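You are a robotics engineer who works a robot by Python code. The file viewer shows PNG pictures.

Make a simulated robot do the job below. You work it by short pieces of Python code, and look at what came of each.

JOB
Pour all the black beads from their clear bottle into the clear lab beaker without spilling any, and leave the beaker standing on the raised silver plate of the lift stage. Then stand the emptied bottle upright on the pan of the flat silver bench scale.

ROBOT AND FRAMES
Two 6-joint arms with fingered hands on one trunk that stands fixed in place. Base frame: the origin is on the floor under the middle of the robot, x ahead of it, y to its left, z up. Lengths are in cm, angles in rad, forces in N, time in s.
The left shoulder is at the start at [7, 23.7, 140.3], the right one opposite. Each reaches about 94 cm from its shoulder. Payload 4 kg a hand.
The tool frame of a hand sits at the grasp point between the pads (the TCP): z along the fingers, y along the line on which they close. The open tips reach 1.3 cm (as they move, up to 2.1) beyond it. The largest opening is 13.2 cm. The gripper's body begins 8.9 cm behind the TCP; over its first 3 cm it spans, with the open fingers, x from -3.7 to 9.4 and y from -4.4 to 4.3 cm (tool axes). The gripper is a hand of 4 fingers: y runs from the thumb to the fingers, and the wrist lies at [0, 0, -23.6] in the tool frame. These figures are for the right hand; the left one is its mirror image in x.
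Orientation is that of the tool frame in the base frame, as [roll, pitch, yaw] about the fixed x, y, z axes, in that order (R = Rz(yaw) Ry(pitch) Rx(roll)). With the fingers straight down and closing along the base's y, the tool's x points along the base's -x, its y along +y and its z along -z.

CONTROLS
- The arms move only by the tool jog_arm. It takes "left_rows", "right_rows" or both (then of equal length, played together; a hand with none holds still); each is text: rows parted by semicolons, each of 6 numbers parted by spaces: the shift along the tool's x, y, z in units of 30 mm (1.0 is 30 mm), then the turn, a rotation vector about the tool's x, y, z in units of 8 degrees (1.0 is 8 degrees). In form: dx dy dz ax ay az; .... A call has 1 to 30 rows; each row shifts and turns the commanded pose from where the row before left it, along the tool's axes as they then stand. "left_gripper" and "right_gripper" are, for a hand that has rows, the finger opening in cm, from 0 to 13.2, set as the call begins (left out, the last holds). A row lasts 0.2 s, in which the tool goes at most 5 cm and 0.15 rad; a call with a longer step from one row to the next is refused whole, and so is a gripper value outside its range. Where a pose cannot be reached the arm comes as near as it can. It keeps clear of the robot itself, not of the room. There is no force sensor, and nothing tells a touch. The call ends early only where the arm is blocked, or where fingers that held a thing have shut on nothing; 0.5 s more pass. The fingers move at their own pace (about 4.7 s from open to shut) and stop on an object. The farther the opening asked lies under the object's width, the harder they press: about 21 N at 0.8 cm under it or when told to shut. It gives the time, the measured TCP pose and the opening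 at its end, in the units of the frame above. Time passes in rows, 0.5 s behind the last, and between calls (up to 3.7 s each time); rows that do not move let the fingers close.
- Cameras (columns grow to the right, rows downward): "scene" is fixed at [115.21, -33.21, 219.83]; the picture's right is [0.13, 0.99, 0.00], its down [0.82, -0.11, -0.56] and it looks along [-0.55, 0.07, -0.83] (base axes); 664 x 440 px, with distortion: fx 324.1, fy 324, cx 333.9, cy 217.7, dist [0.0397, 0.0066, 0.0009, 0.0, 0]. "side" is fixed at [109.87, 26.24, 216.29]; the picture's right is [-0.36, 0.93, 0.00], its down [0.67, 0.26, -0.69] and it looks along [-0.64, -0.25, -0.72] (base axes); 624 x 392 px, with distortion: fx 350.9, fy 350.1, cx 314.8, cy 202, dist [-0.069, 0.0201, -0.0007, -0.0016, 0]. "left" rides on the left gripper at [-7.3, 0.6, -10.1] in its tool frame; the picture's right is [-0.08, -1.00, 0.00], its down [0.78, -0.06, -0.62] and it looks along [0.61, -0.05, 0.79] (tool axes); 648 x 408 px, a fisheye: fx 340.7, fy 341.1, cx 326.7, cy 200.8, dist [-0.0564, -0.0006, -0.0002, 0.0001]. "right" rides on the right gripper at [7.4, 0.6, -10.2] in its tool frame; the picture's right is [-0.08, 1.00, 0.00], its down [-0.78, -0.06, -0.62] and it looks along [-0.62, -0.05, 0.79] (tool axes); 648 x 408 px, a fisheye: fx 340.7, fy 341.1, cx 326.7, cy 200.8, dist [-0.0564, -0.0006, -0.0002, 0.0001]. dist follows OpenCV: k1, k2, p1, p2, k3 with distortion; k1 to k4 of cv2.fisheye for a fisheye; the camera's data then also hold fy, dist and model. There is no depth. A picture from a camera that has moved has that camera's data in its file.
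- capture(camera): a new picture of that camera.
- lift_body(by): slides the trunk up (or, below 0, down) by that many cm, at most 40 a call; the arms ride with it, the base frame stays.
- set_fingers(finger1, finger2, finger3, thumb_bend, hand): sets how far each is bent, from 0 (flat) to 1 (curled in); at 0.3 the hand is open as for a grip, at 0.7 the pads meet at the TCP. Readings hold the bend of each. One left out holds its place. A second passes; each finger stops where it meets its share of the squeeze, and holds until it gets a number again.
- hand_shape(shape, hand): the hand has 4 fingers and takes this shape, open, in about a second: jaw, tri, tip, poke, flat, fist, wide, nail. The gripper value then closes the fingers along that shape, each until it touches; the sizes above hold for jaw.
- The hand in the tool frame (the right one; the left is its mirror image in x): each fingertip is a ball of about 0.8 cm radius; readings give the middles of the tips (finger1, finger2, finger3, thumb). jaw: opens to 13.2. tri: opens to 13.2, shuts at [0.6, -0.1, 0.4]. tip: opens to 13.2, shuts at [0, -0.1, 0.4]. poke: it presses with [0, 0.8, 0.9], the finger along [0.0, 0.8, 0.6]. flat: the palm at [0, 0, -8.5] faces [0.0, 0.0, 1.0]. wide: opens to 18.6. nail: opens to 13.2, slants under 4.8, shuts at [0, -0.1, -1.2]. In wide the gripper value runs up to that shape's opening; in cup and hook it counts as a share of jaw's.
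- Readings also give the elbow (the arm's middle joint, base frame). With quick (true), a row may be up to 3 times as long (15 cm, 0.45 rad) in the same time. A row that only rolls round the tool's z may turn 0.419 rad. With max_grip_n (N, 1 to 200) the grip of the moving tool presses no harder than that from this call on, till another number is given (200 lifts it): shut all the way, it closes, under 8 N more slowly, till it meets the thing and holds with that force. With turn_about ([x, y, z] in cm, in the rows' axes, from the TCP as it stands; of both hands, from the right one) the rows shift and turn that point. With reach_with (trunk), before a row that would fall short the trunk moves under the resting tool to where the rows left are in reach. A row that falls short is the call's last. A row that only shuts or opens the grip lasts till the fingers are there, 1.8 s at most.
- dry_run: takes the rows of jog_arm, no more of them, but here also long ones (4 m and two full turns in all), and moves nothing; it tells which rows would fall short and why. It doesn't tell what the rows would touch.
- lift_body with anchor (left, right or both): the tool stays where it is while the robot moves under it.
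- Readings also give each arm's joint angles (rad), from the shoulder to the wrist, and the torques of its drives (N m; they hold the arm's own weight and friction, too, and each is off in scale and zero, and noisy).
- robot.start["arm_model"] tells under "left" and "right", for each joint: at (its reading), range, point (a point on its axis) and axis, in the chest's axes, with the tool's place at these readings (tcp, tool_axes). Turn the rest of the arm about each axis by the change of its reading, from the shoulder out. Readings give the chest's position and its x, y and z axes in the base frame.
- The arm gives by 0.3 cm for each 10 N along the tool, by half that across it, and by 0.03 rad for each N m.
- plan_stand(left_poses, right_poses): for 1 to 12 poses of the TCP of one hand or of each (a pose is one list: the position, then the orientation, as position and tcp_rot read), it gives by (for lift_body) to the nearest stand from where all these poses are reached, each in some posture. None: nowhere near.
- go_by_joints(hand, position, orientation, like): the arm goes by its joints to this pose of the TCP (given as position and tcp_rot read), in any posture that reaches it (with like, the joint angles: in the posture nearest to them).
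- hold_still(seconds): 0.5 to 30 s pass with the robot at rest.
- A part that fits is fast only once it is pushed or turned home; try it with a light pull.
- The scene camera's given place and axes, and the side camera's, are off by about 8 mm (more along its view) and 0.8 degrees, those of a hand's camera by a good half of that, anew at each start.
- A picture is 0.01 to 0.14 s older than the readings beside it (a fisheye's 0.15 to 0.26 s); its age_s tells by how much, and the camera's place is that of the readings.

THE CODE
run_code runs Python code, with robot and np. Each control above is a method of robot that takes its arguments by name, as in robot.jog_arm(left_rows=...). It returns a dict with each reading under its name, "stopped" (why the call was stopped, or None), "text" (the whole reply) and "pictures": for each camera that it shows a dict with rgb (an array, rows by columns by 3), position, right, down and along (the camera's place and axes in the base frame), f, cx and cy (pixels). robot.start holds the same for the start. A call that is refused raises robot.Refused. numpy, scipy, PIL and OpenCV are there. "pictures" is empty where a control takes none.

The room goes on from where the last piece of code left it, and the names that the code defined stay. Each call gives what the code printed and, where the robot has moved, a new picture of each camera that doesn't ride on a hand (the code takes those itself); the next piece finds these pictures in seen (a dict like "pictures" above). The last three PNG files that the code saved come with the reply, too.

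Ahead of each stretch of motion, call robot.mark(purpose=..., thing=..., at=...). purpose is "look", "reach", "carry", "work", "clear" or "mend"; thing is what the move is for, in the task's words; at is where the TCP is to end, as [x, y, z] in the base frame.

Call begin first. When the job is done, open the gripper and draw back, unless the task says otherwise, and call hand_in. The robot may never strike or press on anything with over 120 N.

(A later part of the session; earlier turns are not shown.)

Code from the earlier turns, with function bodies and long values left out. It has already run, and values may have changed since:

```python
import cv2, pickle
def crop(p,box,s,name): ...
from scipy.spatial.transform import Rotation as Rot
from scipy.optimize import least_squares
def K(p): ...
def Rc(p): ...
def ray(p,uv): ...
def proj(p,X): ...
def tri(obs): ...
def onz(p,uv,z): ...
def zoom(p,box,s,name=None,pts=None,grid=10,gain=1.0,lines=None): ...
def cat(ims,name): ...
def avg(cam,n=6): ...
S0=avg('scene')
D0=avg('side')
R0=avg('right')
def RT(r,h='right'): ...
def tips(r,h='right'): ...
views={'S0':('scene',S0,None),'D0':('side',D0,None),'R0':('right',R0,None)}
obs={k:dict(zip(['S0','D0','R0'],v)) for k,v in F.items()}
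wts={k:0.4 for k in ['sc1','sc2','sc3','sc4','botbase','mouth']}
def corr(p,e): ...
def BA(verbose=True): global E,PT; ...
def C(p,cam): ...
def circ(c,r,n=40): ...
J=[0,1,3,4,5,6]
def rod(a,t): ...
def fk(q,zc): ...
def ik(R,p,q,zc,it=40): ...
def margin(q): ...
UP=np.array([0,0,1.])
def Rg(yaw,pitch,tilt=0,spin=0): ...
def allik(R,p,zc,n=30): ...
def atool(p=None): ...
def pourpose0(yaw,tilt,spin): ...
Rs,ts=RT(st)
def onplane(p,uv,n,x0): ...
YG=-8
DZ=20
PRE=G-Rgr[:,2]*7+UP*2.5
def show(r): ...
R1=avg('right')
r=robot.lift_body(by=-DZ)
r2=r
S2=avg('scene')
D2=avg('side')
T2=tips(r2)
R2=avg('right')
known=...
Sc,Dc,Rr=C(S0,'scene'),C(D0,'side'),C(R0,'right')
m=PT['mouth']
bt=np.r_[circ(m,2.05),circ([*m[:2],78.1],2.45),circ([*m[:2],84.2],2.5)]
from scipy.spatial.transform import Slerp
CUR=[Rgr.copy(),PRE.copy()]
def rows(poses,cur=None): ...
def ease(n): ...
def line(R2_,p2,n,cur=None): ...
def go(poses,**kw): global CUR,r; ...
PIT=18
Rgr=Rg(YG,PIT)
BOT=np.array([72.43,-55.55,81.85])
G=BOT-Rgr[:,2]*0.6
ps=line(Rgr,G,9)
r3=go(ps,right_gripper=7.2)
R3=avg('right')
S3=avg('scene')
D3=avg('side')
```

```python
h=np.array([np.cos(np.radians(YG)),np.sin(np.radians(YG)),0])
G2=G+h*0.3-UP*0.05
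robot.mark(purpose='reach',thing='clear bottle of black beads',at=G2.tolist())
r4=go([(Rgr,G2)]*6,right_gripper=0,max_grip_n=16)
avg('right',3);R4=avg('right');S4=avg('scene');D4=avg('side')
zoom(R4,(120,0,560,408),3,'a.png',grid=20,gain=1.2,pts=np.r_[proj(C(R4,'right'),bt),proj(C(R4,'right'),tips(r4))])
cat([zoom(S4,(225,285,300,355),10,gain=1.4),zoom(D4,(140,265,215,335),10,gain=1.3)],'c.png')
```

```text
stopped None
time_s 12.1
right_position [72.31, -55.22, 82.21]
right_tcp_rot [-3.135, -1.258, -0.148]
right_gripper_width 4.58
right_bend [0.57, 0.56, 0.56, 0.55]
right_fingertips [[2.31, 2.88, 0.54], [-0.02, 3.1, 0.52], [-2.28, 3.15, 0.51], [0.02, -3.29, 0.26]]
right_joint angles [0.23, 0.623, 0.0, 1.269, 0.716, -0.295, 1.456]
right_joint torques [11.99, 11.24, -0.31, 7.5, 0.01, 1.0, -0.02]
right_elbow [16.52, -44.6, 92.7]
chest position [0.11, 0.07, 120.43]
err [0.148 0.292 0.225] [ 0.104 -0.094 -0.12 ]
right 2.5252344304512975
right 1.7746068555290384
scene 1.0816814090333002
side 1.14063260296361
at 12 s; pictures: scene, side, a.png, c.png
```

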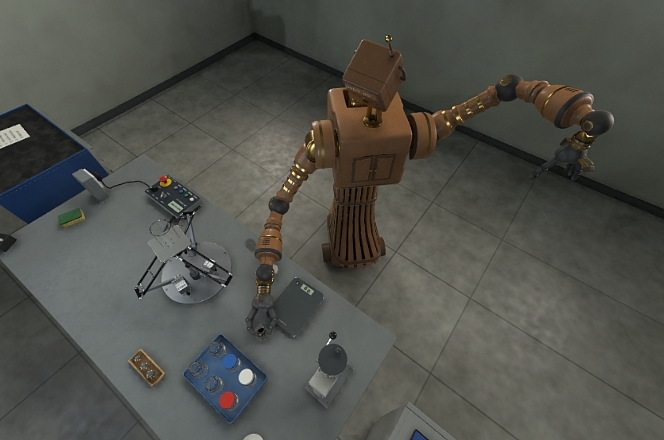

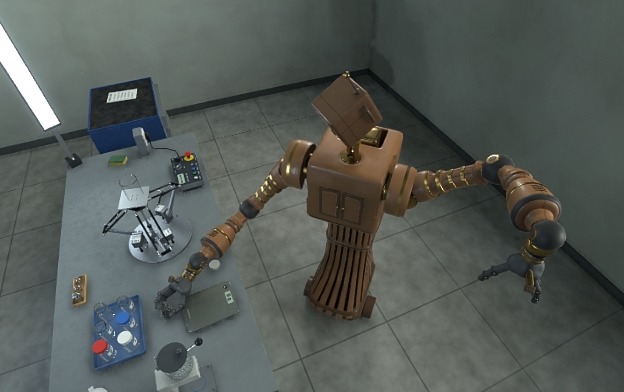

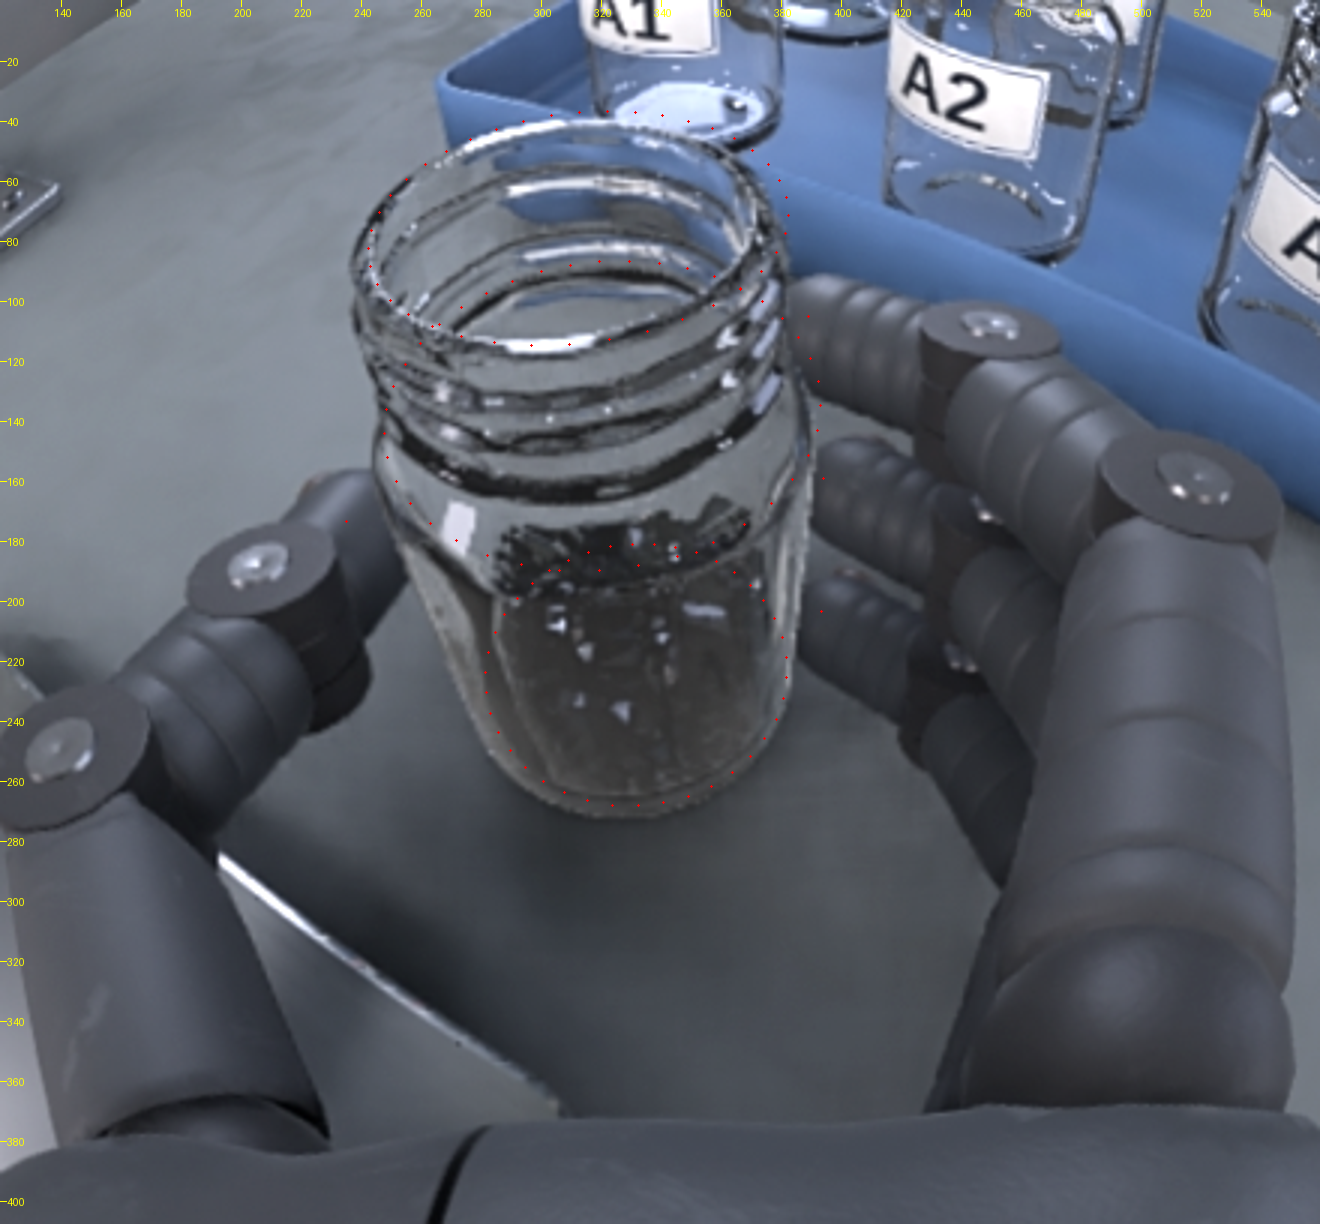

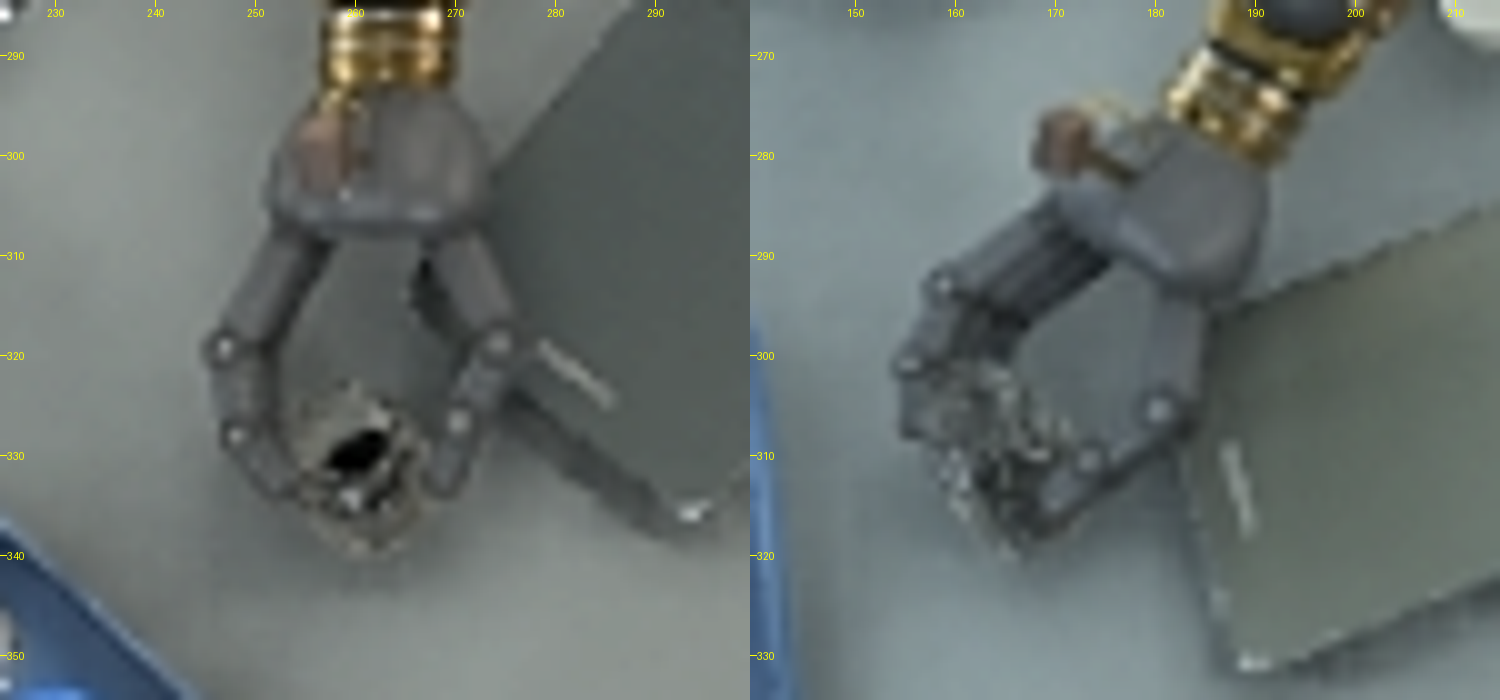

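```python
robot.mark(purpose='carry',thing='clear bottle of black beads',at=(G2+UP*24).tolist())
r=robot.lift_body(by=24);show(r);r5=r
CUR[1]=CUR[1]+UP*24
avg('right',3);R5=avg('right');S5=avg('scene');D5=avg('side')
cat([zoom(R4,(180,0,480,320),3,grid=20,gain=1.2),zoom(R5,(180,0,480,320),3,grid=20,gain=1.2)],'a.png')
zoom(R5,(220,20,410,290),5,'b.png',gain=1.4)
u=proj(Sc,CUR[1])[0].astype(int);v=proj(Dc,CUR[1])[0].astype(int)
cat([zoom(S5,(u[0]-35,u[1]-45,u[0]+35,u[1]+25),10,gain=1.4),zoom(D5,(v[0]-35,v[1]-45,v[0]+35,v[1]+25),10,gain=1.3)],'c.png')
```

```text
stopped None
time_s 15.6
right_position [72.16, -55.39, 105.87]
right_tcp_rot [-3.133, -1.258, -0.149]
right_gripper_width 4.54
right_bend [0.58, 0.56, 0.56, 0.56]
right_fingertips [[2.32, 2.85, 0.47], [-0.02, 3.1, 0.52], [-2.28, 2.94, 0.5], [0.07, -3.26, 0.32]]
right_joint angles [0.227, 0.625, 0.0, 1.269, 0.717, -0.295, 1.457]
right_joint torques [12.19, 12.71, -0.01, 8.45, 0.07, 1.14, 0.0]
right_elbow [16.59, -44.59, 116.69]
chest position [0.07, -0.09, 144.29]
right 1.4497948321075667
right 1.2256693977309736
scene 1.0806116940225625
side 1.1415056462596687
at 16 s; pictures: scene, side, a.png, b.png, c.png
```

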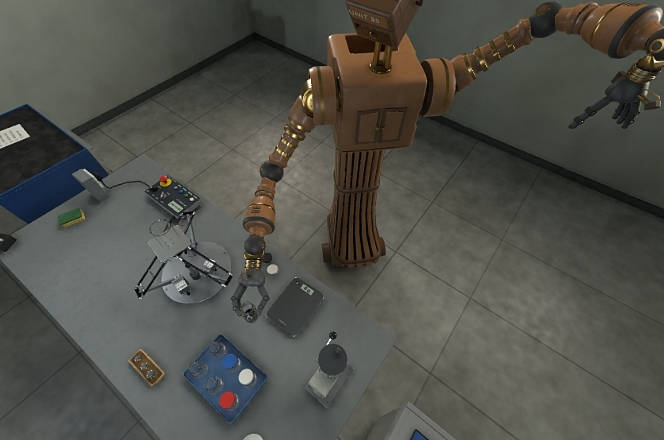

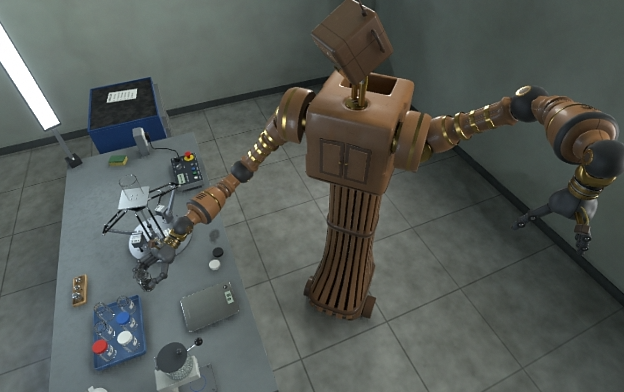

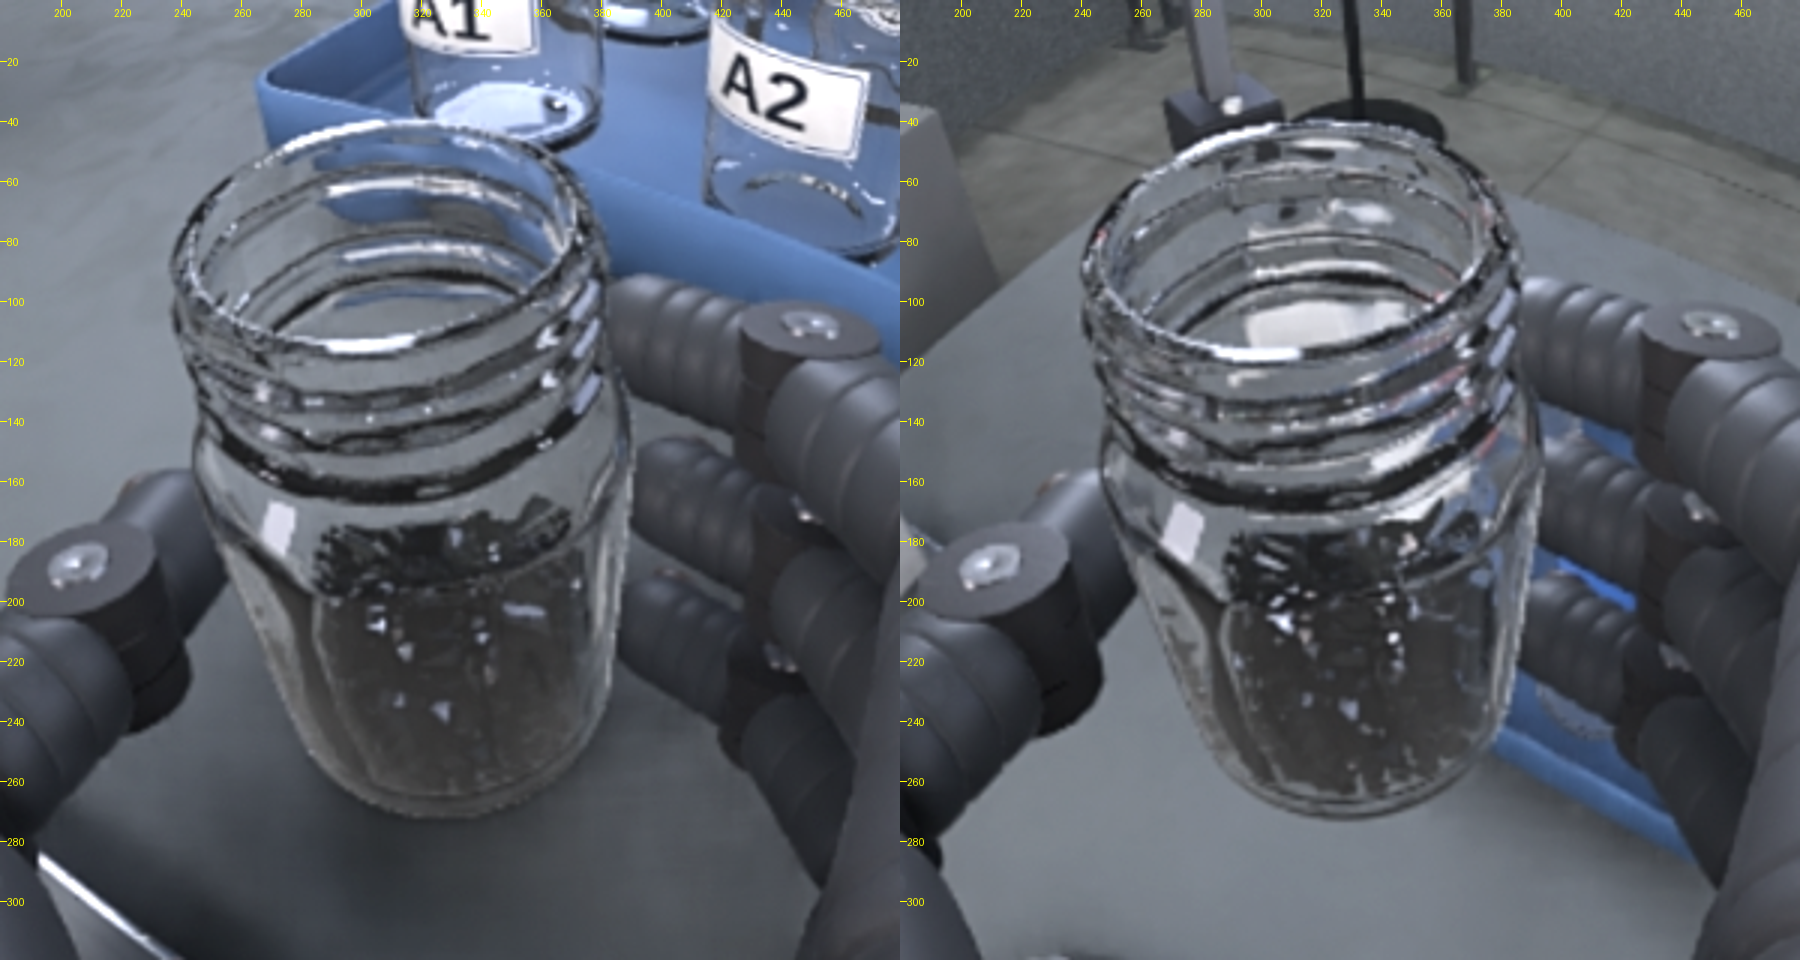

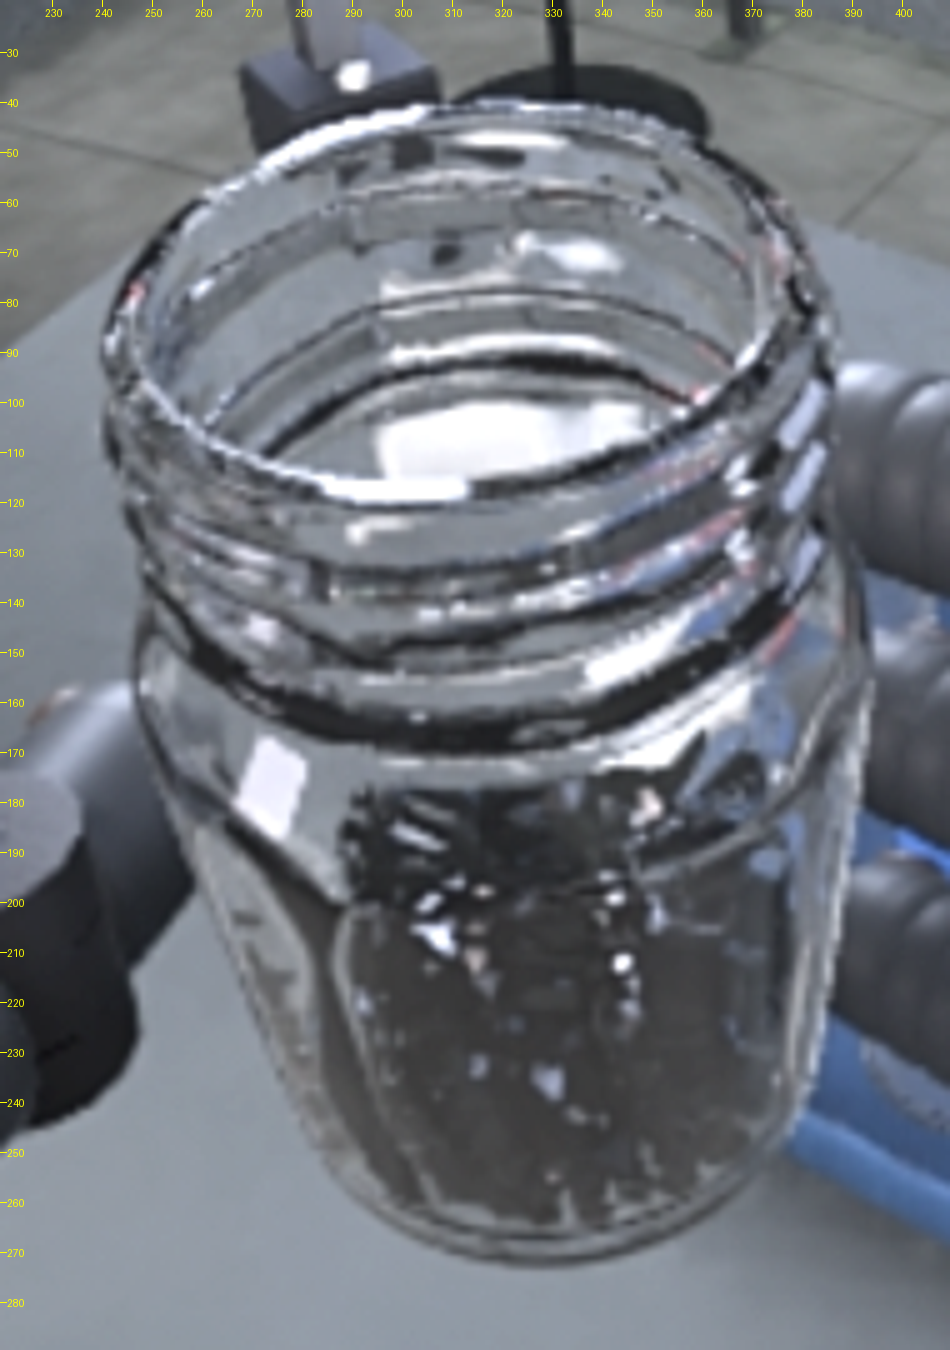

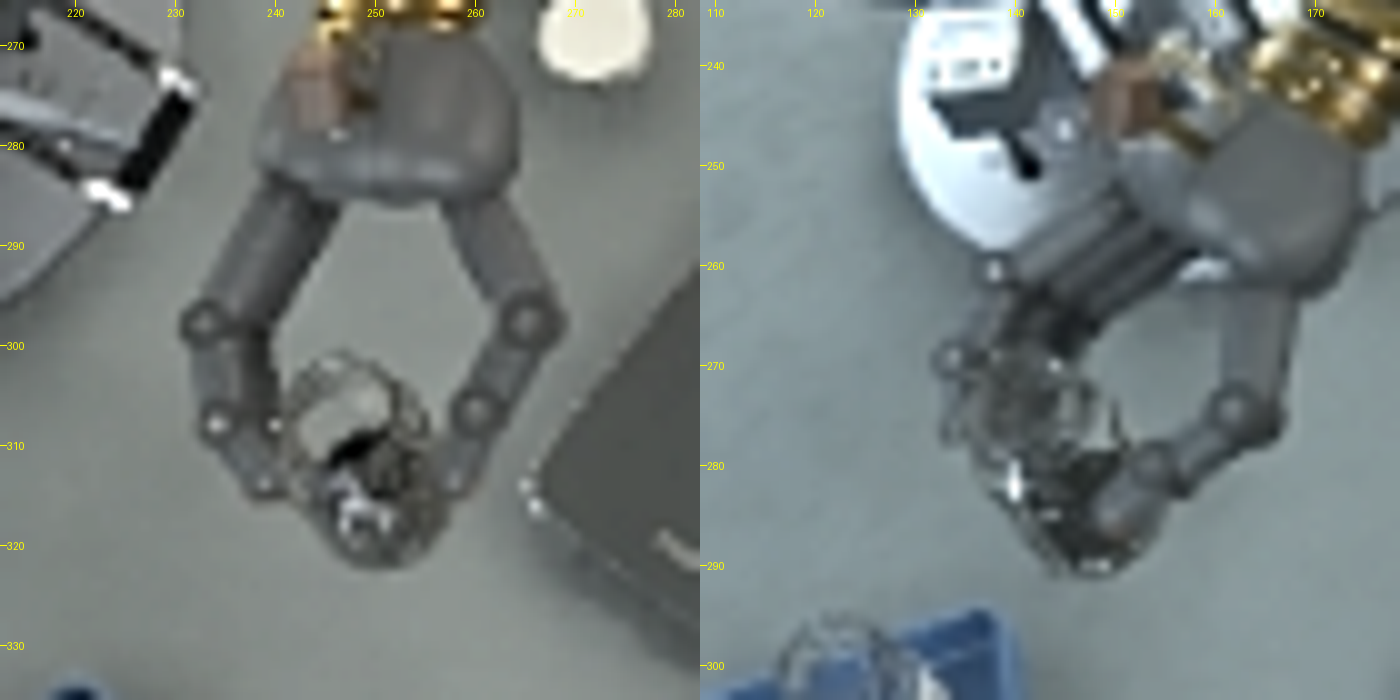

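```python
def toolcam(p=None):
    q=dict(C(R0,'right'))
    q['position']=(q['position']-ts)@Rs
    for k in ['right','down','along']: q[k]=q[k]@Rs
    if p is not None: q['rgb']=p['rgb']
    return q
TC=toolcam()
def ring(c,a,r,n=60):
    u=np.cross(a,[0,1,0.1]);u/=np.linalg.norm(u);v=np.cross(a,u);t=np.linspace(0,2*np.pi,n,endpoint=False)
    return c+r*(np.outer(np.cos(t),u)+np.outer(np.sin(t),v))
def fitbottle(rim,side,base,x0=None):
    def un(x):
        a=np.array([1,x[3],x[4]]);return x[:3],a/np.linalg.norm(a)
    def res(x):
        m,a=un(x);o=[]
        c=proj(TC,ring(m,a,1.97,200)).astype(np.float32)
        o+=[cv2.pointPolygonTest(c,(float(u),float(v)),True) for u,v in rim]
        c=proj(TC,ring(m-8.6*a,a,2.45,200)).astype(np.float32)
        o+=[cv2.pointPolygonTest(c,(float(u),float(v)),True) for u,v in base]
        for uv in side:
            n=np.cross(ray(TC,uv),a);n/=np.linalg.norm(n);o.append((abs((m-TC['position'])@n)-2.52)*27)
        return o
    s=least_squares(res,[4.6,-.1,-1.2,0.01,-.32],diff_step=1e-2);m,a=un(s.x);print('mouth',m,'axis',a,'pitch',np.degrees(np.arctan2(-a[2],a[0])),'roll',np.degrees(np.arcsin(a[1])),np.round(s.fun,1));return m,a
M5,A5=fitbottle([(320,41.5),(295,44),(275,51),(252,69),(244.5,88),(252,102),(270,112.5),(300,117.5),(330,114.5),(355,104),(372,88),(374,68),(362,53),(345,44.5)],[(259,194),(272,226),(390,190),(385,222)],[(328,273),(300,266),(360,263)])
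R4m,p4m=RT(r4);print((PT['mouth']-G2)@Rgr,(PT['mouth']-p4m)@R4m,UP@Rgr)
def botpts(m,a,n=40): return np.r_[ring(m,a,1.97,n),ring(m-2.6*a,a,2.52,n),ring(m-8.6*a,a,2.45,n)]
R5m,p5m=RT(r5);W=botpts(M5,A5,24)@R5m.T+p5m
cat([zoom(R5,(220,20,410,290),3,gain=1.4,pts=proj(TC,botpts(M5,A5))),zoom(S5,(225,290,275,330),14,gain=1.4,pts=proj(Sc,W)),zoom(D5,(120,260,170,300),14,gain=1.3,pts=proj(Dc,W))],'c.png')
```

```text
mouth [ 4.54  -0.104 -1.249] axis [ 0.957 -0.    -0.289] pitch 16.806667291330687 roll -0.009021116875483468 [-0.7 -1.2 -0.8  0.8  1.2  1.7  0.8 -0.6 -1.5 -0.5  1.2  2.9  1.2 -0.5  0.4 -0.5  1.1  1.4  1.3  2.6  1.4]
[ 4.616  0.011 -1.234] [ 4.372  0.312 -1.259] [ 0.951 -0.    -0.309]
at 16 s; pictures: c.png
```

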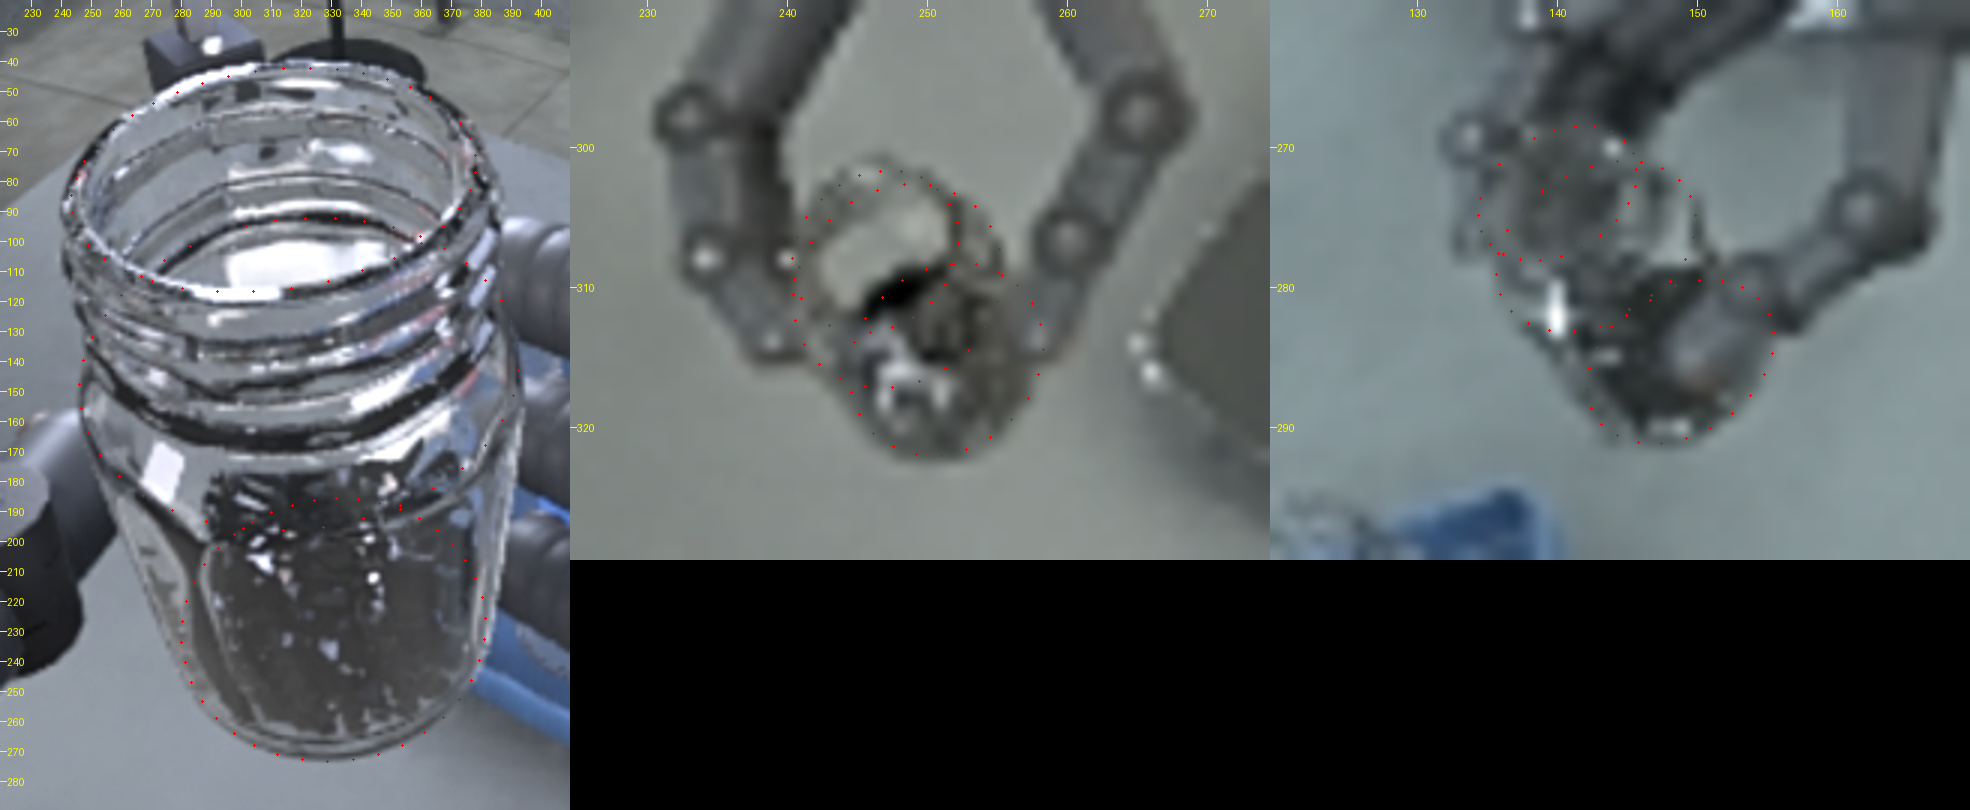

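```python
MT=np.array([4.54,-.1,-1.3]);AT=atool(18);ZC=144.25
BK=PT['beakrim'].copy()
def chain(ps,rs,n=4):
    o=[]
    for i in range(len(ps)-1):
        for s in np.linspace(0,1,n): o.append(np.r_[np.array(ps[i])*(1-s)+np.array(ps[i+1])*s,rs[i]*(1-s)+rs[i+1]*s])
    return np.array(o)
PARTS={'thumb':chain([(0,-2.7,-9.3),(0,-5.35,-4.9),(0,-4.4,-1.8),(0,-3.26,.32)],[1.4,1.55,1.3,.85]),
'fing':np.vstack([chain([(x,2.7,-9.6),(x,4.8,-5.2),(x,4.3,-1.8),(x,3,.5)],[1.3,1.4,1.2,.85]) for x in (2.3,0,-2.3)]),
'palm':np.array([(x,y,z,1.5) for x in (-2.5,0,2.5) for y in (-3,0,3) for z in (-10,-12.5,-15)]+[(0,0,-19,3.6),(0,0,-23.6,4.3),(-5.3,0,-12,2.1)]),
'cam':np.array([(8.1,.6,-11,2.3),(5.5,.6,-12.5,1.8)]),
'bot':np.c_[np.vstack([ring(MT-s*AT,AT,rr,36) for s,rr in [(0,2.05),(.5,2.2),(1,2.2),(1.5,2.2),(2,2.3),(2.5,2.55),(3,2.55),(4,2.55),(5,2.55),(6,2.55),(7,2.55),(8,2.55),(8.8,2.55)]]),np.zeros(36*13)]}
PL=np.array([[34.2,-83.3],[44.2,-76.5],[50.9,-86.4],[41,-93.1]],np.float32)
def dseg(X,a,b):
    a=np.array(a);b=np.array(b);s=np.clip((X-a)@(b-a)/((b-a)@(b-a)),0,1);return np.linalg.norm(X-a-np.outer(s,b-a),axis=1)
def clear(R,p,q=None,zc=None):
    o={};oth=99
    Ws={k:np.c_[v[:,:3]@R.T+p,v[:,3]] for k,v in PARTS.items()}
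    if q is not None:
        pts=fk(q,zc)[2];Ws['fore']=chain([pts[2],pts[2]*.35+pts[4]*.65,pts[4]],[5,6.8,4.3])
    for k,Wk in Ws.items():
        X=Wk[:,:3];rr=np.linalg.norm(X[:,:2]-BK[:2],axis=1)
        o[k]=round(float(np.min(np.hypot(np.maximum(np.abs(rr-3.3)-.15,0),np.maximum(X[:,2]-BK[2],0))-Wk[:,3])),1)
        dp=np.array([max(0,-cv2.pointPolygonTest(PL,(float(x),float(y)),True)) for x,y in X[:,:2]])
        oth=min(oth,np.min(np.hypot(dp,np.maximum(np.abs(X[:,2]-109)-1,0))-Wk[:,3]),np.min(dseg(X,(44.5,-81,108),(52.5,-67,91.5))-3.5-Wk[:,3]),np.min(dseg(X,(38,-84.5,108),(19,-85,96))-3.5-Wk[:,3]))
    o['stage']=round(float(oth),1);return o
YP=-92;SP=-10
def pour(tilt,s=None,hh=None,lat=0):
    R=Rg(YP,18,tilt,SP);y=np.radians(YP);d=np.array([-np.sin(y),np.cos(y),0]);hv=np.array([np.cos(y),np.sin(y),0])
    t=np.radians(tilt);dn=d*np.cos(t)-UP*np.sin(t)
    if s is None: s=np.interp(tilt,[55,75,90,110,135,150],[-1.8,-1.4,-1.2,-1.1,-1.2,-1.4])
    if hh is None: hh=np.interp(tilt,[55,75,90,110,135,150],[5.0,1.9,1.15,.5,.2,.6])
    lip=BK+d*s+UP*hh+hv*lat
    return R,lip-dn*2.05-R@MT
def bez(cp,s):
    cp=[np.array(c,float) for c in cp]
    while len(cp)>1: cp=[a*(1-s)+b*s for a,b in zip(cp[:-1],cp[1:])]
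    return cp[0]
def check(ps,q,zc,step=1):
    for i,(R,p) in enumerate(ps):
        q2,e=ik(R,p,q,zc);dq=np.abs(q2-q).max();q=q2
        if i%step==0 or i==len(ps)-1: print(i,np.round(p,1),np.round(q,2),'dq %.2f'%dq,'FAIL' if e>.05 else '',clear(R,p,q,zc))
    return q
def qnow(): return np.array(r['right_joint angles'])[J]
Rp,pp=pour(55);print(pp)
carry=[]
for s in ease(26):
    p=bez([CUR[1],(66,-61,123),(46,-72,131),pp],s)
    w=np.clip((s-.35)/.65,0,1)**1.5
    carry.append((Rg(YG+(YP-YG)*(1-(1-s)**1.25),18,55*w,SP*s),p))
q=check(carry,qnow(),ZC)
print()
q=check([pour(t) for t in range(55,151,5)],q,ZC)
```

```text
[ 34.793 -84.026 123.211]
0 [ 72.1 -55.6 106.2] [ 0.23  0.63  1.27  0.69 -0.3   1.49] dq 0.03  {'thumb': 34.7, 'fing': 29.5, 'palm': 25.5, 'cam': 30.8, 'bot': 36.1, 'fore': 24.5, 'stage': 14.4}
1 [ 71.8 -55.8 106.8] [ 0.21  0.63  1.31  0.56 -0.31  1.63] dq 0.14  {'thumb': 34.6, 'fing': 29.4, 'palm': 25.8, 'cam': 30.7, 'bot': 35.8, 'fore': 24.8, 'stage': 14.9}
2 [ 71.4 -56.1 107.8] [ 0.2   0.64  1.35  0.39 -0.35  1.82] dq 0.19  {'thumb': 34.5, 'fing': 29.1, 'palm': 26.2, 'cam': 30.5, 'bot': 35.2, 'fore': 25.1, 'stage': 15.6}
3 [ 70.8 -56.6 109.1] [ 0.18  0.66  1.41  0.23 -0.41  2.01] dq 0.19  {'thumb': 34.2, 'fing': 28.5, 'palm': 26.8, 'cam': 30.3, 'bot': 34.5, 'fore': 25.5, 'stage': 16.5}
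4 [ 70.  -57.3 110.7] [ 0.16  0.68  1.48  0.09 -0.49  2.18] dq 0.17  {'thumb': 33.9, 'fing': 27.7, 'palm': 27.1, 'cam': 30.0, 'bot': 33.4, 'fore': 25.9, 'stage': 17.0}
5 [ 69.  -58.  112.4] [ 0.15  0.7   1.55 -0.02 -0.59  2.32] dq 0.14  {'thumb': 33.3, 'fing': 26.7, 'palm': 27.1, 'cam': 29.6, 'bot': 32.1, 'fore': 26.3, 'stage': 17.3}
6 [ 67.7 -59.  114.2] [ 0.13  0.72  1.62 -0.09 -0.71  2.43] dq 0.11  {'thumb': 32.6, 'fing': 25.5, 'palm': 26.8, 'cam': 29.1, 'bot': 30.6, 'fore': 26.7, 'stage': 17.7}
7 [ 66.1 -60.  116.1] [ 0.12  0.75  1.68 -0.14 -0.83  2.52] dq 0.12  {'thumb': 31.7, 'fing': 24.2, 'palm': 26.0, 'cam': 28.6, 'bot': 28.7, 'fore': 27.0, 'stage': 18.0}
8 [ 64.4 -61.2 117.9] [ 0.12  0.78  1.74 -0.18 -0.96  2.59] dq 0.13  {'thumb': 30.6, 'fing': 22.7, 'palm': 25.1, 'cam': 27.9, 'bot': 26.6, 'fore': 27.2, 'stage': 18.0}
9 [ 62.4 -62.6 119.6] [ 0.11  0.82  1.79 -0.2  -1.08  2.65] dq 0.13  {'thumb': 29.1, 'fing': 21.1, 'palm': 24.2, 'cam': 27.3, 'bot': 24.2, 'fore': 27.4, 'stage': 17.7}
10 [ 60.2 -64.1 121.3] [ 0.1   0.87  1.82 -0.21 -1.21  2.7 ] dq 0.13  {'thumb': 26.5, 'fing': 19.1, 'palm': 23.3, 'cam': 26.7, 'bot': 21.6, 'fore': 27.5, 'stage': 17.3}
11 [ 57.8 -65.6 122.7] [ 0.1   0.9   1.85 -0.22 -1.33  2.71] dq 0.12  {'thumb': 23.8, 'fing': 17.0, 'palm': 22.3, 'cam': 26.2, 'bot': 18.6, 'fore': 27.5, 'stage': 16.4}
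12 [ 55.4 -67.3 123.9] [ 0.1   0.94  1.86 -0.24 -1.45  2.71] dq 0.12  {'thumb': 21.0, 'fing': 14.9, 'palm': 21.3, 'cam': 25.7, 'bot': 15.6, 'fore': 27.3, 'stage': 15.4}
13 [ 52.9 -69.1 124.9] [ 0.1   0.97  1.86 -0.25 -1.55  2.68] dq 0.10  {'thumb': 18.1, 'fing': 12.7, 'palm': 20.3, 'cam': 25.0, 'bot': 12.6, 'fore': 26.9, 'stage': 14.0}
14 [ 50.4 -70.8 125.6] [ 0.1   1.01  1.84 -0.26 -1.64  2.66] dq 0.09  {'thumb': 15.2, 'fing': 10.6, 'palm': 19.3, 'cam': 24.1, 'bot': 9.8, 'fore': 26.3, 'stage': 12.9}
15 [ 47.9 -72.6 126. ] [ 0.09  1.04  1.82 -0.27 -1.72  2.62] dq 0.07  {'thumb': 12.3, 'fing': 9.0, 'palm': 18.2, 'cam': 23.0, 'bot': 7.3, 'fore': 25.5, 'stage': 11.9}
16 [ 45.6 -74.4 126.2] [ 0.08  1.06  1.78 -0.28 -1.78  2.58] dq 0.06  {'thumb': 9.6, 'fing': 7.9, 'palm': 17.0, 'cam': 21.5, 'bot': 5.3, 'fore': 24.6, 'stage': 11.1}
17 [ 43.5 -76.1 126.2] [ 0.06  1.08  1.74 -0.29 -1.82  2.53] dq 0.04  {'thumb': 7.1, 'fing': 7.3, 'palm': 15.2, 'cam': 19.9, 'bot': 3.7, 'fore': 23.4, 'stage': 10.4}
18 [ 41.5 -77.7 125.9] [ 0.05  1.1   1.69 -0.31 -1.85  2.49] dq 0.05  {'thumb': 5.1, 'fing': 7.0, 'palm': 13.0, 'cam': 18.0, 'bot': 2.6, 'fore': 22.2, 'stage': 10.2}
19 [ 39.8 -79.2 125.5] [ 0.04  1.1   1.63 -0.33 -1.86  2.44] dq 0.05  {'thumb': 3.6, 'fing': 7.0, 'palm': 11.0, 'cam': 16.1, 'bot': 2.0, 'fore': 20.9, 'stage': 10.0}
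20 [ 38.3 -80.6 125. ] [ 0.03  1.1   1.58 -0.35 -1.87  2.39] dq 0.05  {'thumb': 2.2, 'fing': 7.0, 'palm': 9.3, 'cam': 14.2, 'bot': 2.1, 'fore': 19.5, 'stage': 9.2}
21 [ 37.  -81.7 124.5] [ 0.03  1.1   1.53 -0.38 -1.86  2.35] dq 0.05  {'thumb': 1.1, 'fing': 7.2, 'palm': 7.7, 'cam': 12.4, 'bot': 2.4, 'fore': 18.2, 'stage': 8.6}
22 [ 36.1 -82.7 124. ] [ 0.02  1.09  1.49 -0.4  -1.86  2.31] dq 0.04  {'thumb': 0.2, 'fing': 7.4, 'palm': 6.3, 'cam': 10.9, 'bot': 2.6, 'fore': 16.9, 'stage': 7.9}
23 [ 35.4 -83.4 123.6] [ 0.02  1.08  1.46 -0.42 -1.85  2.29] dq 0.03  {'thumb': -0.5, 'fing': 7.5, 'palm': 5.4, 'cam': 9.7, 'bot': 2.7, 'fore': 16.0, 'stage': 7.4}
24 [ 34.9 -83.9 123.3] [ 0.01  1.08  1.44 -0.43 -1.84  2.27] dq 0.02  {'thumb': -0.9, 'fing': 7.5, 'palm': 4.7, 'cam': 9.0, 'bot': 2.7, 'fore': 15.5, 'stage': 7.0}
25 [ 34.8 -84.  123.2] [ 0.01  1.08  1.43 -0.43 -1.84  2.27] dq 0.01  {'thumb': -0.9, 'fing': 7.5, 'palm': 4.5, 'cam': 8.7, 'bot': 2.7, 'fore': 15.3, 'stage': 6.8}

0 [ 34.8 -84.  123.2] [ 0.01  1.08  1.43 -0.43 -1.84  2.27] dq 0.00  {'thumb': -0.9, 'fing': 7.5, 'palm': 4.5, 'cam': 8.7, 'bot': 2.7, 'fore': 15.3, 'stage': 6.8}
1 [ 34.8 -84.  122.9] [ 0.02  1.05  1.41 -0.49 -1.82  2.18] dq 0.09  {'thumb': -0.8, 'fing': 7.2, 'palm': 4.0, 'cam': 7.8, 'bot': 2.3, 'fore': 15.0, 'stage': 6.1}
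2 [ 34.9 -84.  122.6] [ 0.03  1.03  1.39 -0.55 -1.81  2.1 ] dq 0.08  {'thumb': -0.5, 'fing': 6.8, 'palm': 3.6, 'cam': 6.8, 'bot': 1.9, 'fore': 14.8, 'stage': 5.5}
3 [ 35.  -84.  122.2] [ 0.04  1.    1.37 -0.6  -1.79  2.01] dq 0.08  {'thumb': -0.3, 'fing': 6.3, 'palm': 3.4, 'cam': 6.0, 'bot': 1.4, 'fore': 14.7, 'stage': 4.9}
4 [ 35.2 -84.  121.9] [ 0.05  0.98  1.35 -0.66 -1.77  1.94] dq 0.08  {'thumb': -0.0, 'fing': 5.7, 'palm': 3.3, 'cam': 5.3, 'bot': 0.8, 'fore': 14.6, 'stage': 4.3}
5 [ 35.3 -84.  122.1] [ 0.05  0.97  1.34 -0.7  -1.76  1.85] dq 0.08  {'thumb': 0.2, 'fing': 5.7, 'palm': 3.3, 'cam': 4.9, 'bot': 0.8, 'fore': 14.6, 'stage': 4.2}
6 [ 35.5 -84.1 122.3] [ 0.05  0.96  1.33 -0.74 -1.75  1.77] dq 0.08  {'thumb': 0.4, 'fing': 5.6, 'palm': 3.3, 'cam': 4.6, 'bot': 0.7, 'fore': 14.6, 'stage': 4.2}
7 [ 35.8 -84.1 122.5] [ 0.05  0.95  1.32 -0.77 -1.73  1.7 ] dq 0.08  {'thumb': 0.6, 'fing': 5.6, 'palm': 3.3, 'cam': 4.4, 'bot': 0.7, 'fore': 14.6, 'stage': 4.3}
8 [ 36.  -84.1 122.7] [ 0.05  0.94  1.31 -0.8  -1.72  1.62] dq 0.08  {'thumb': 0.8, 'fing': 5.4, 'palm': 3.3, 'cam': 4.2, 'bot': 0.8, 'fore': 14.6, 'stage': 4.4}
9 [ 36.2 -84.1 122.9] [ 0.04  0.94  1.31 -0.83 -1.7   1.54] dq 0.08  {'thumb': 1.0, 'fing': 5.2, 'palm': 3.4, 'cam': 4.1, 'bot': 0.8, 'fore': 14.6, 'stage': 4.6}
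10 [ 36.5 -84.1 123.1] [ 0.04  0.94  1.31 -0.85 -1.68  1.46] dq 0.08  {'thumb': 1.1, 'fing': 5.0, 'palm': 3.4, 'cam': 4.0, 'bot': 0.9, 'fore': 14.6, 'stage': 4.8}
11 [ 36.9 -84.1 123.3] [ 0.03  0.94  1.31 -0.88 -1.67  1.39] dq 0.08  {'thumb': 1.2, 'fing': 4.9, 'palm': 3.4, 'cam': 4.0, 'bot': 0.9, 'fore': 14.6, 'stage': 5.0}
12 [ 37.2 -84.1 123.5] [ 0.02  0.94  1.31 -0.9  -1.65  1.31] dq 0.08  {'thumb': 1.3, 'fing': 4.7, 'palm': 3.4, 'cam': 3.9, 'bot': 1.1, 'fore': 14.6, 'stage': 5.4}
13 [ 37.5 -84.1 123.8] [ 0.01  0.94  1.31 -0.91 -1.63  1.23] dq 0.08  {'thumb': 1.4, 'fing': 4.6, 'palm': 3.5, 'cam': 3.8, 'bot': 1.2, 'fore': 14.6, 'stage': 5.0}
14 [ 37.9 -84.1 123.9] [-0.    0.95  1.32 -0.92 -1.61  1.16] dq 0.08  {'thumb': 1.4, 'fing': 4.4, 'palm': 3.5, 'cam': 3.7, 'bot': 1.3, 'fore': 14.6, 'stage': 4.5}
15 [ 38.2 -84.1 124.1] [-0.01  0.95  1.32 -0.93 -1.59  1.08] dq 0.08  {'thumb': 1.5, 'fing': 4.2, 'palm': 3.6, 'cam': 3.6, 'bot': 1.3, 'fore': 14.6, 'stage': 3.9}
16 [ 38.6 -84.2 124.2] [-0.03  0.96  1.33 -0.94 -1.57  1.  ] dq 0.08  {'thumb': 1.6, 'fing': 4.0, 'palm': 3.6, 'cam': 3.4, 'bot': 1.4, 'fore': 14.6, 'stage': 3.4}
17 [ 39.  -84.2 124.5] [-0.05  0.97  1.34 -0.94 -1.56  0.93] dq 0.08  {'thumb': 1.8, 'fing': 3.9, 'palm': 3.7, 'cam': 3.2, 'bot': 1.5, 'fore': 14.6, 'stage': 3.0}
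18 [ 39.4 -84.2 124.7] [-0.06  0.99  1.36 -0.93 -1.54  0.85] dq 0.08  {'thumb': 2.1, 'fing': 3.8, 'palm': 3.8, 'cam': 3.1, 'bot': 1.6, 'fore': 14.6, 'stage': 2.7}
19 [ 39.7 -84.2 124.9] [-0.08  1.    1.37 -0.92 -1.52  0.78] dq 0.08  {'thumb': 2.3, 'fing': 3.7, 'palm': 3.9, 'cam': 2.9, 'bot': 1.7, 'fore': 14.6, 'stage': 2.5}
at 16 s; pictures: none, as the robot has not moved
```

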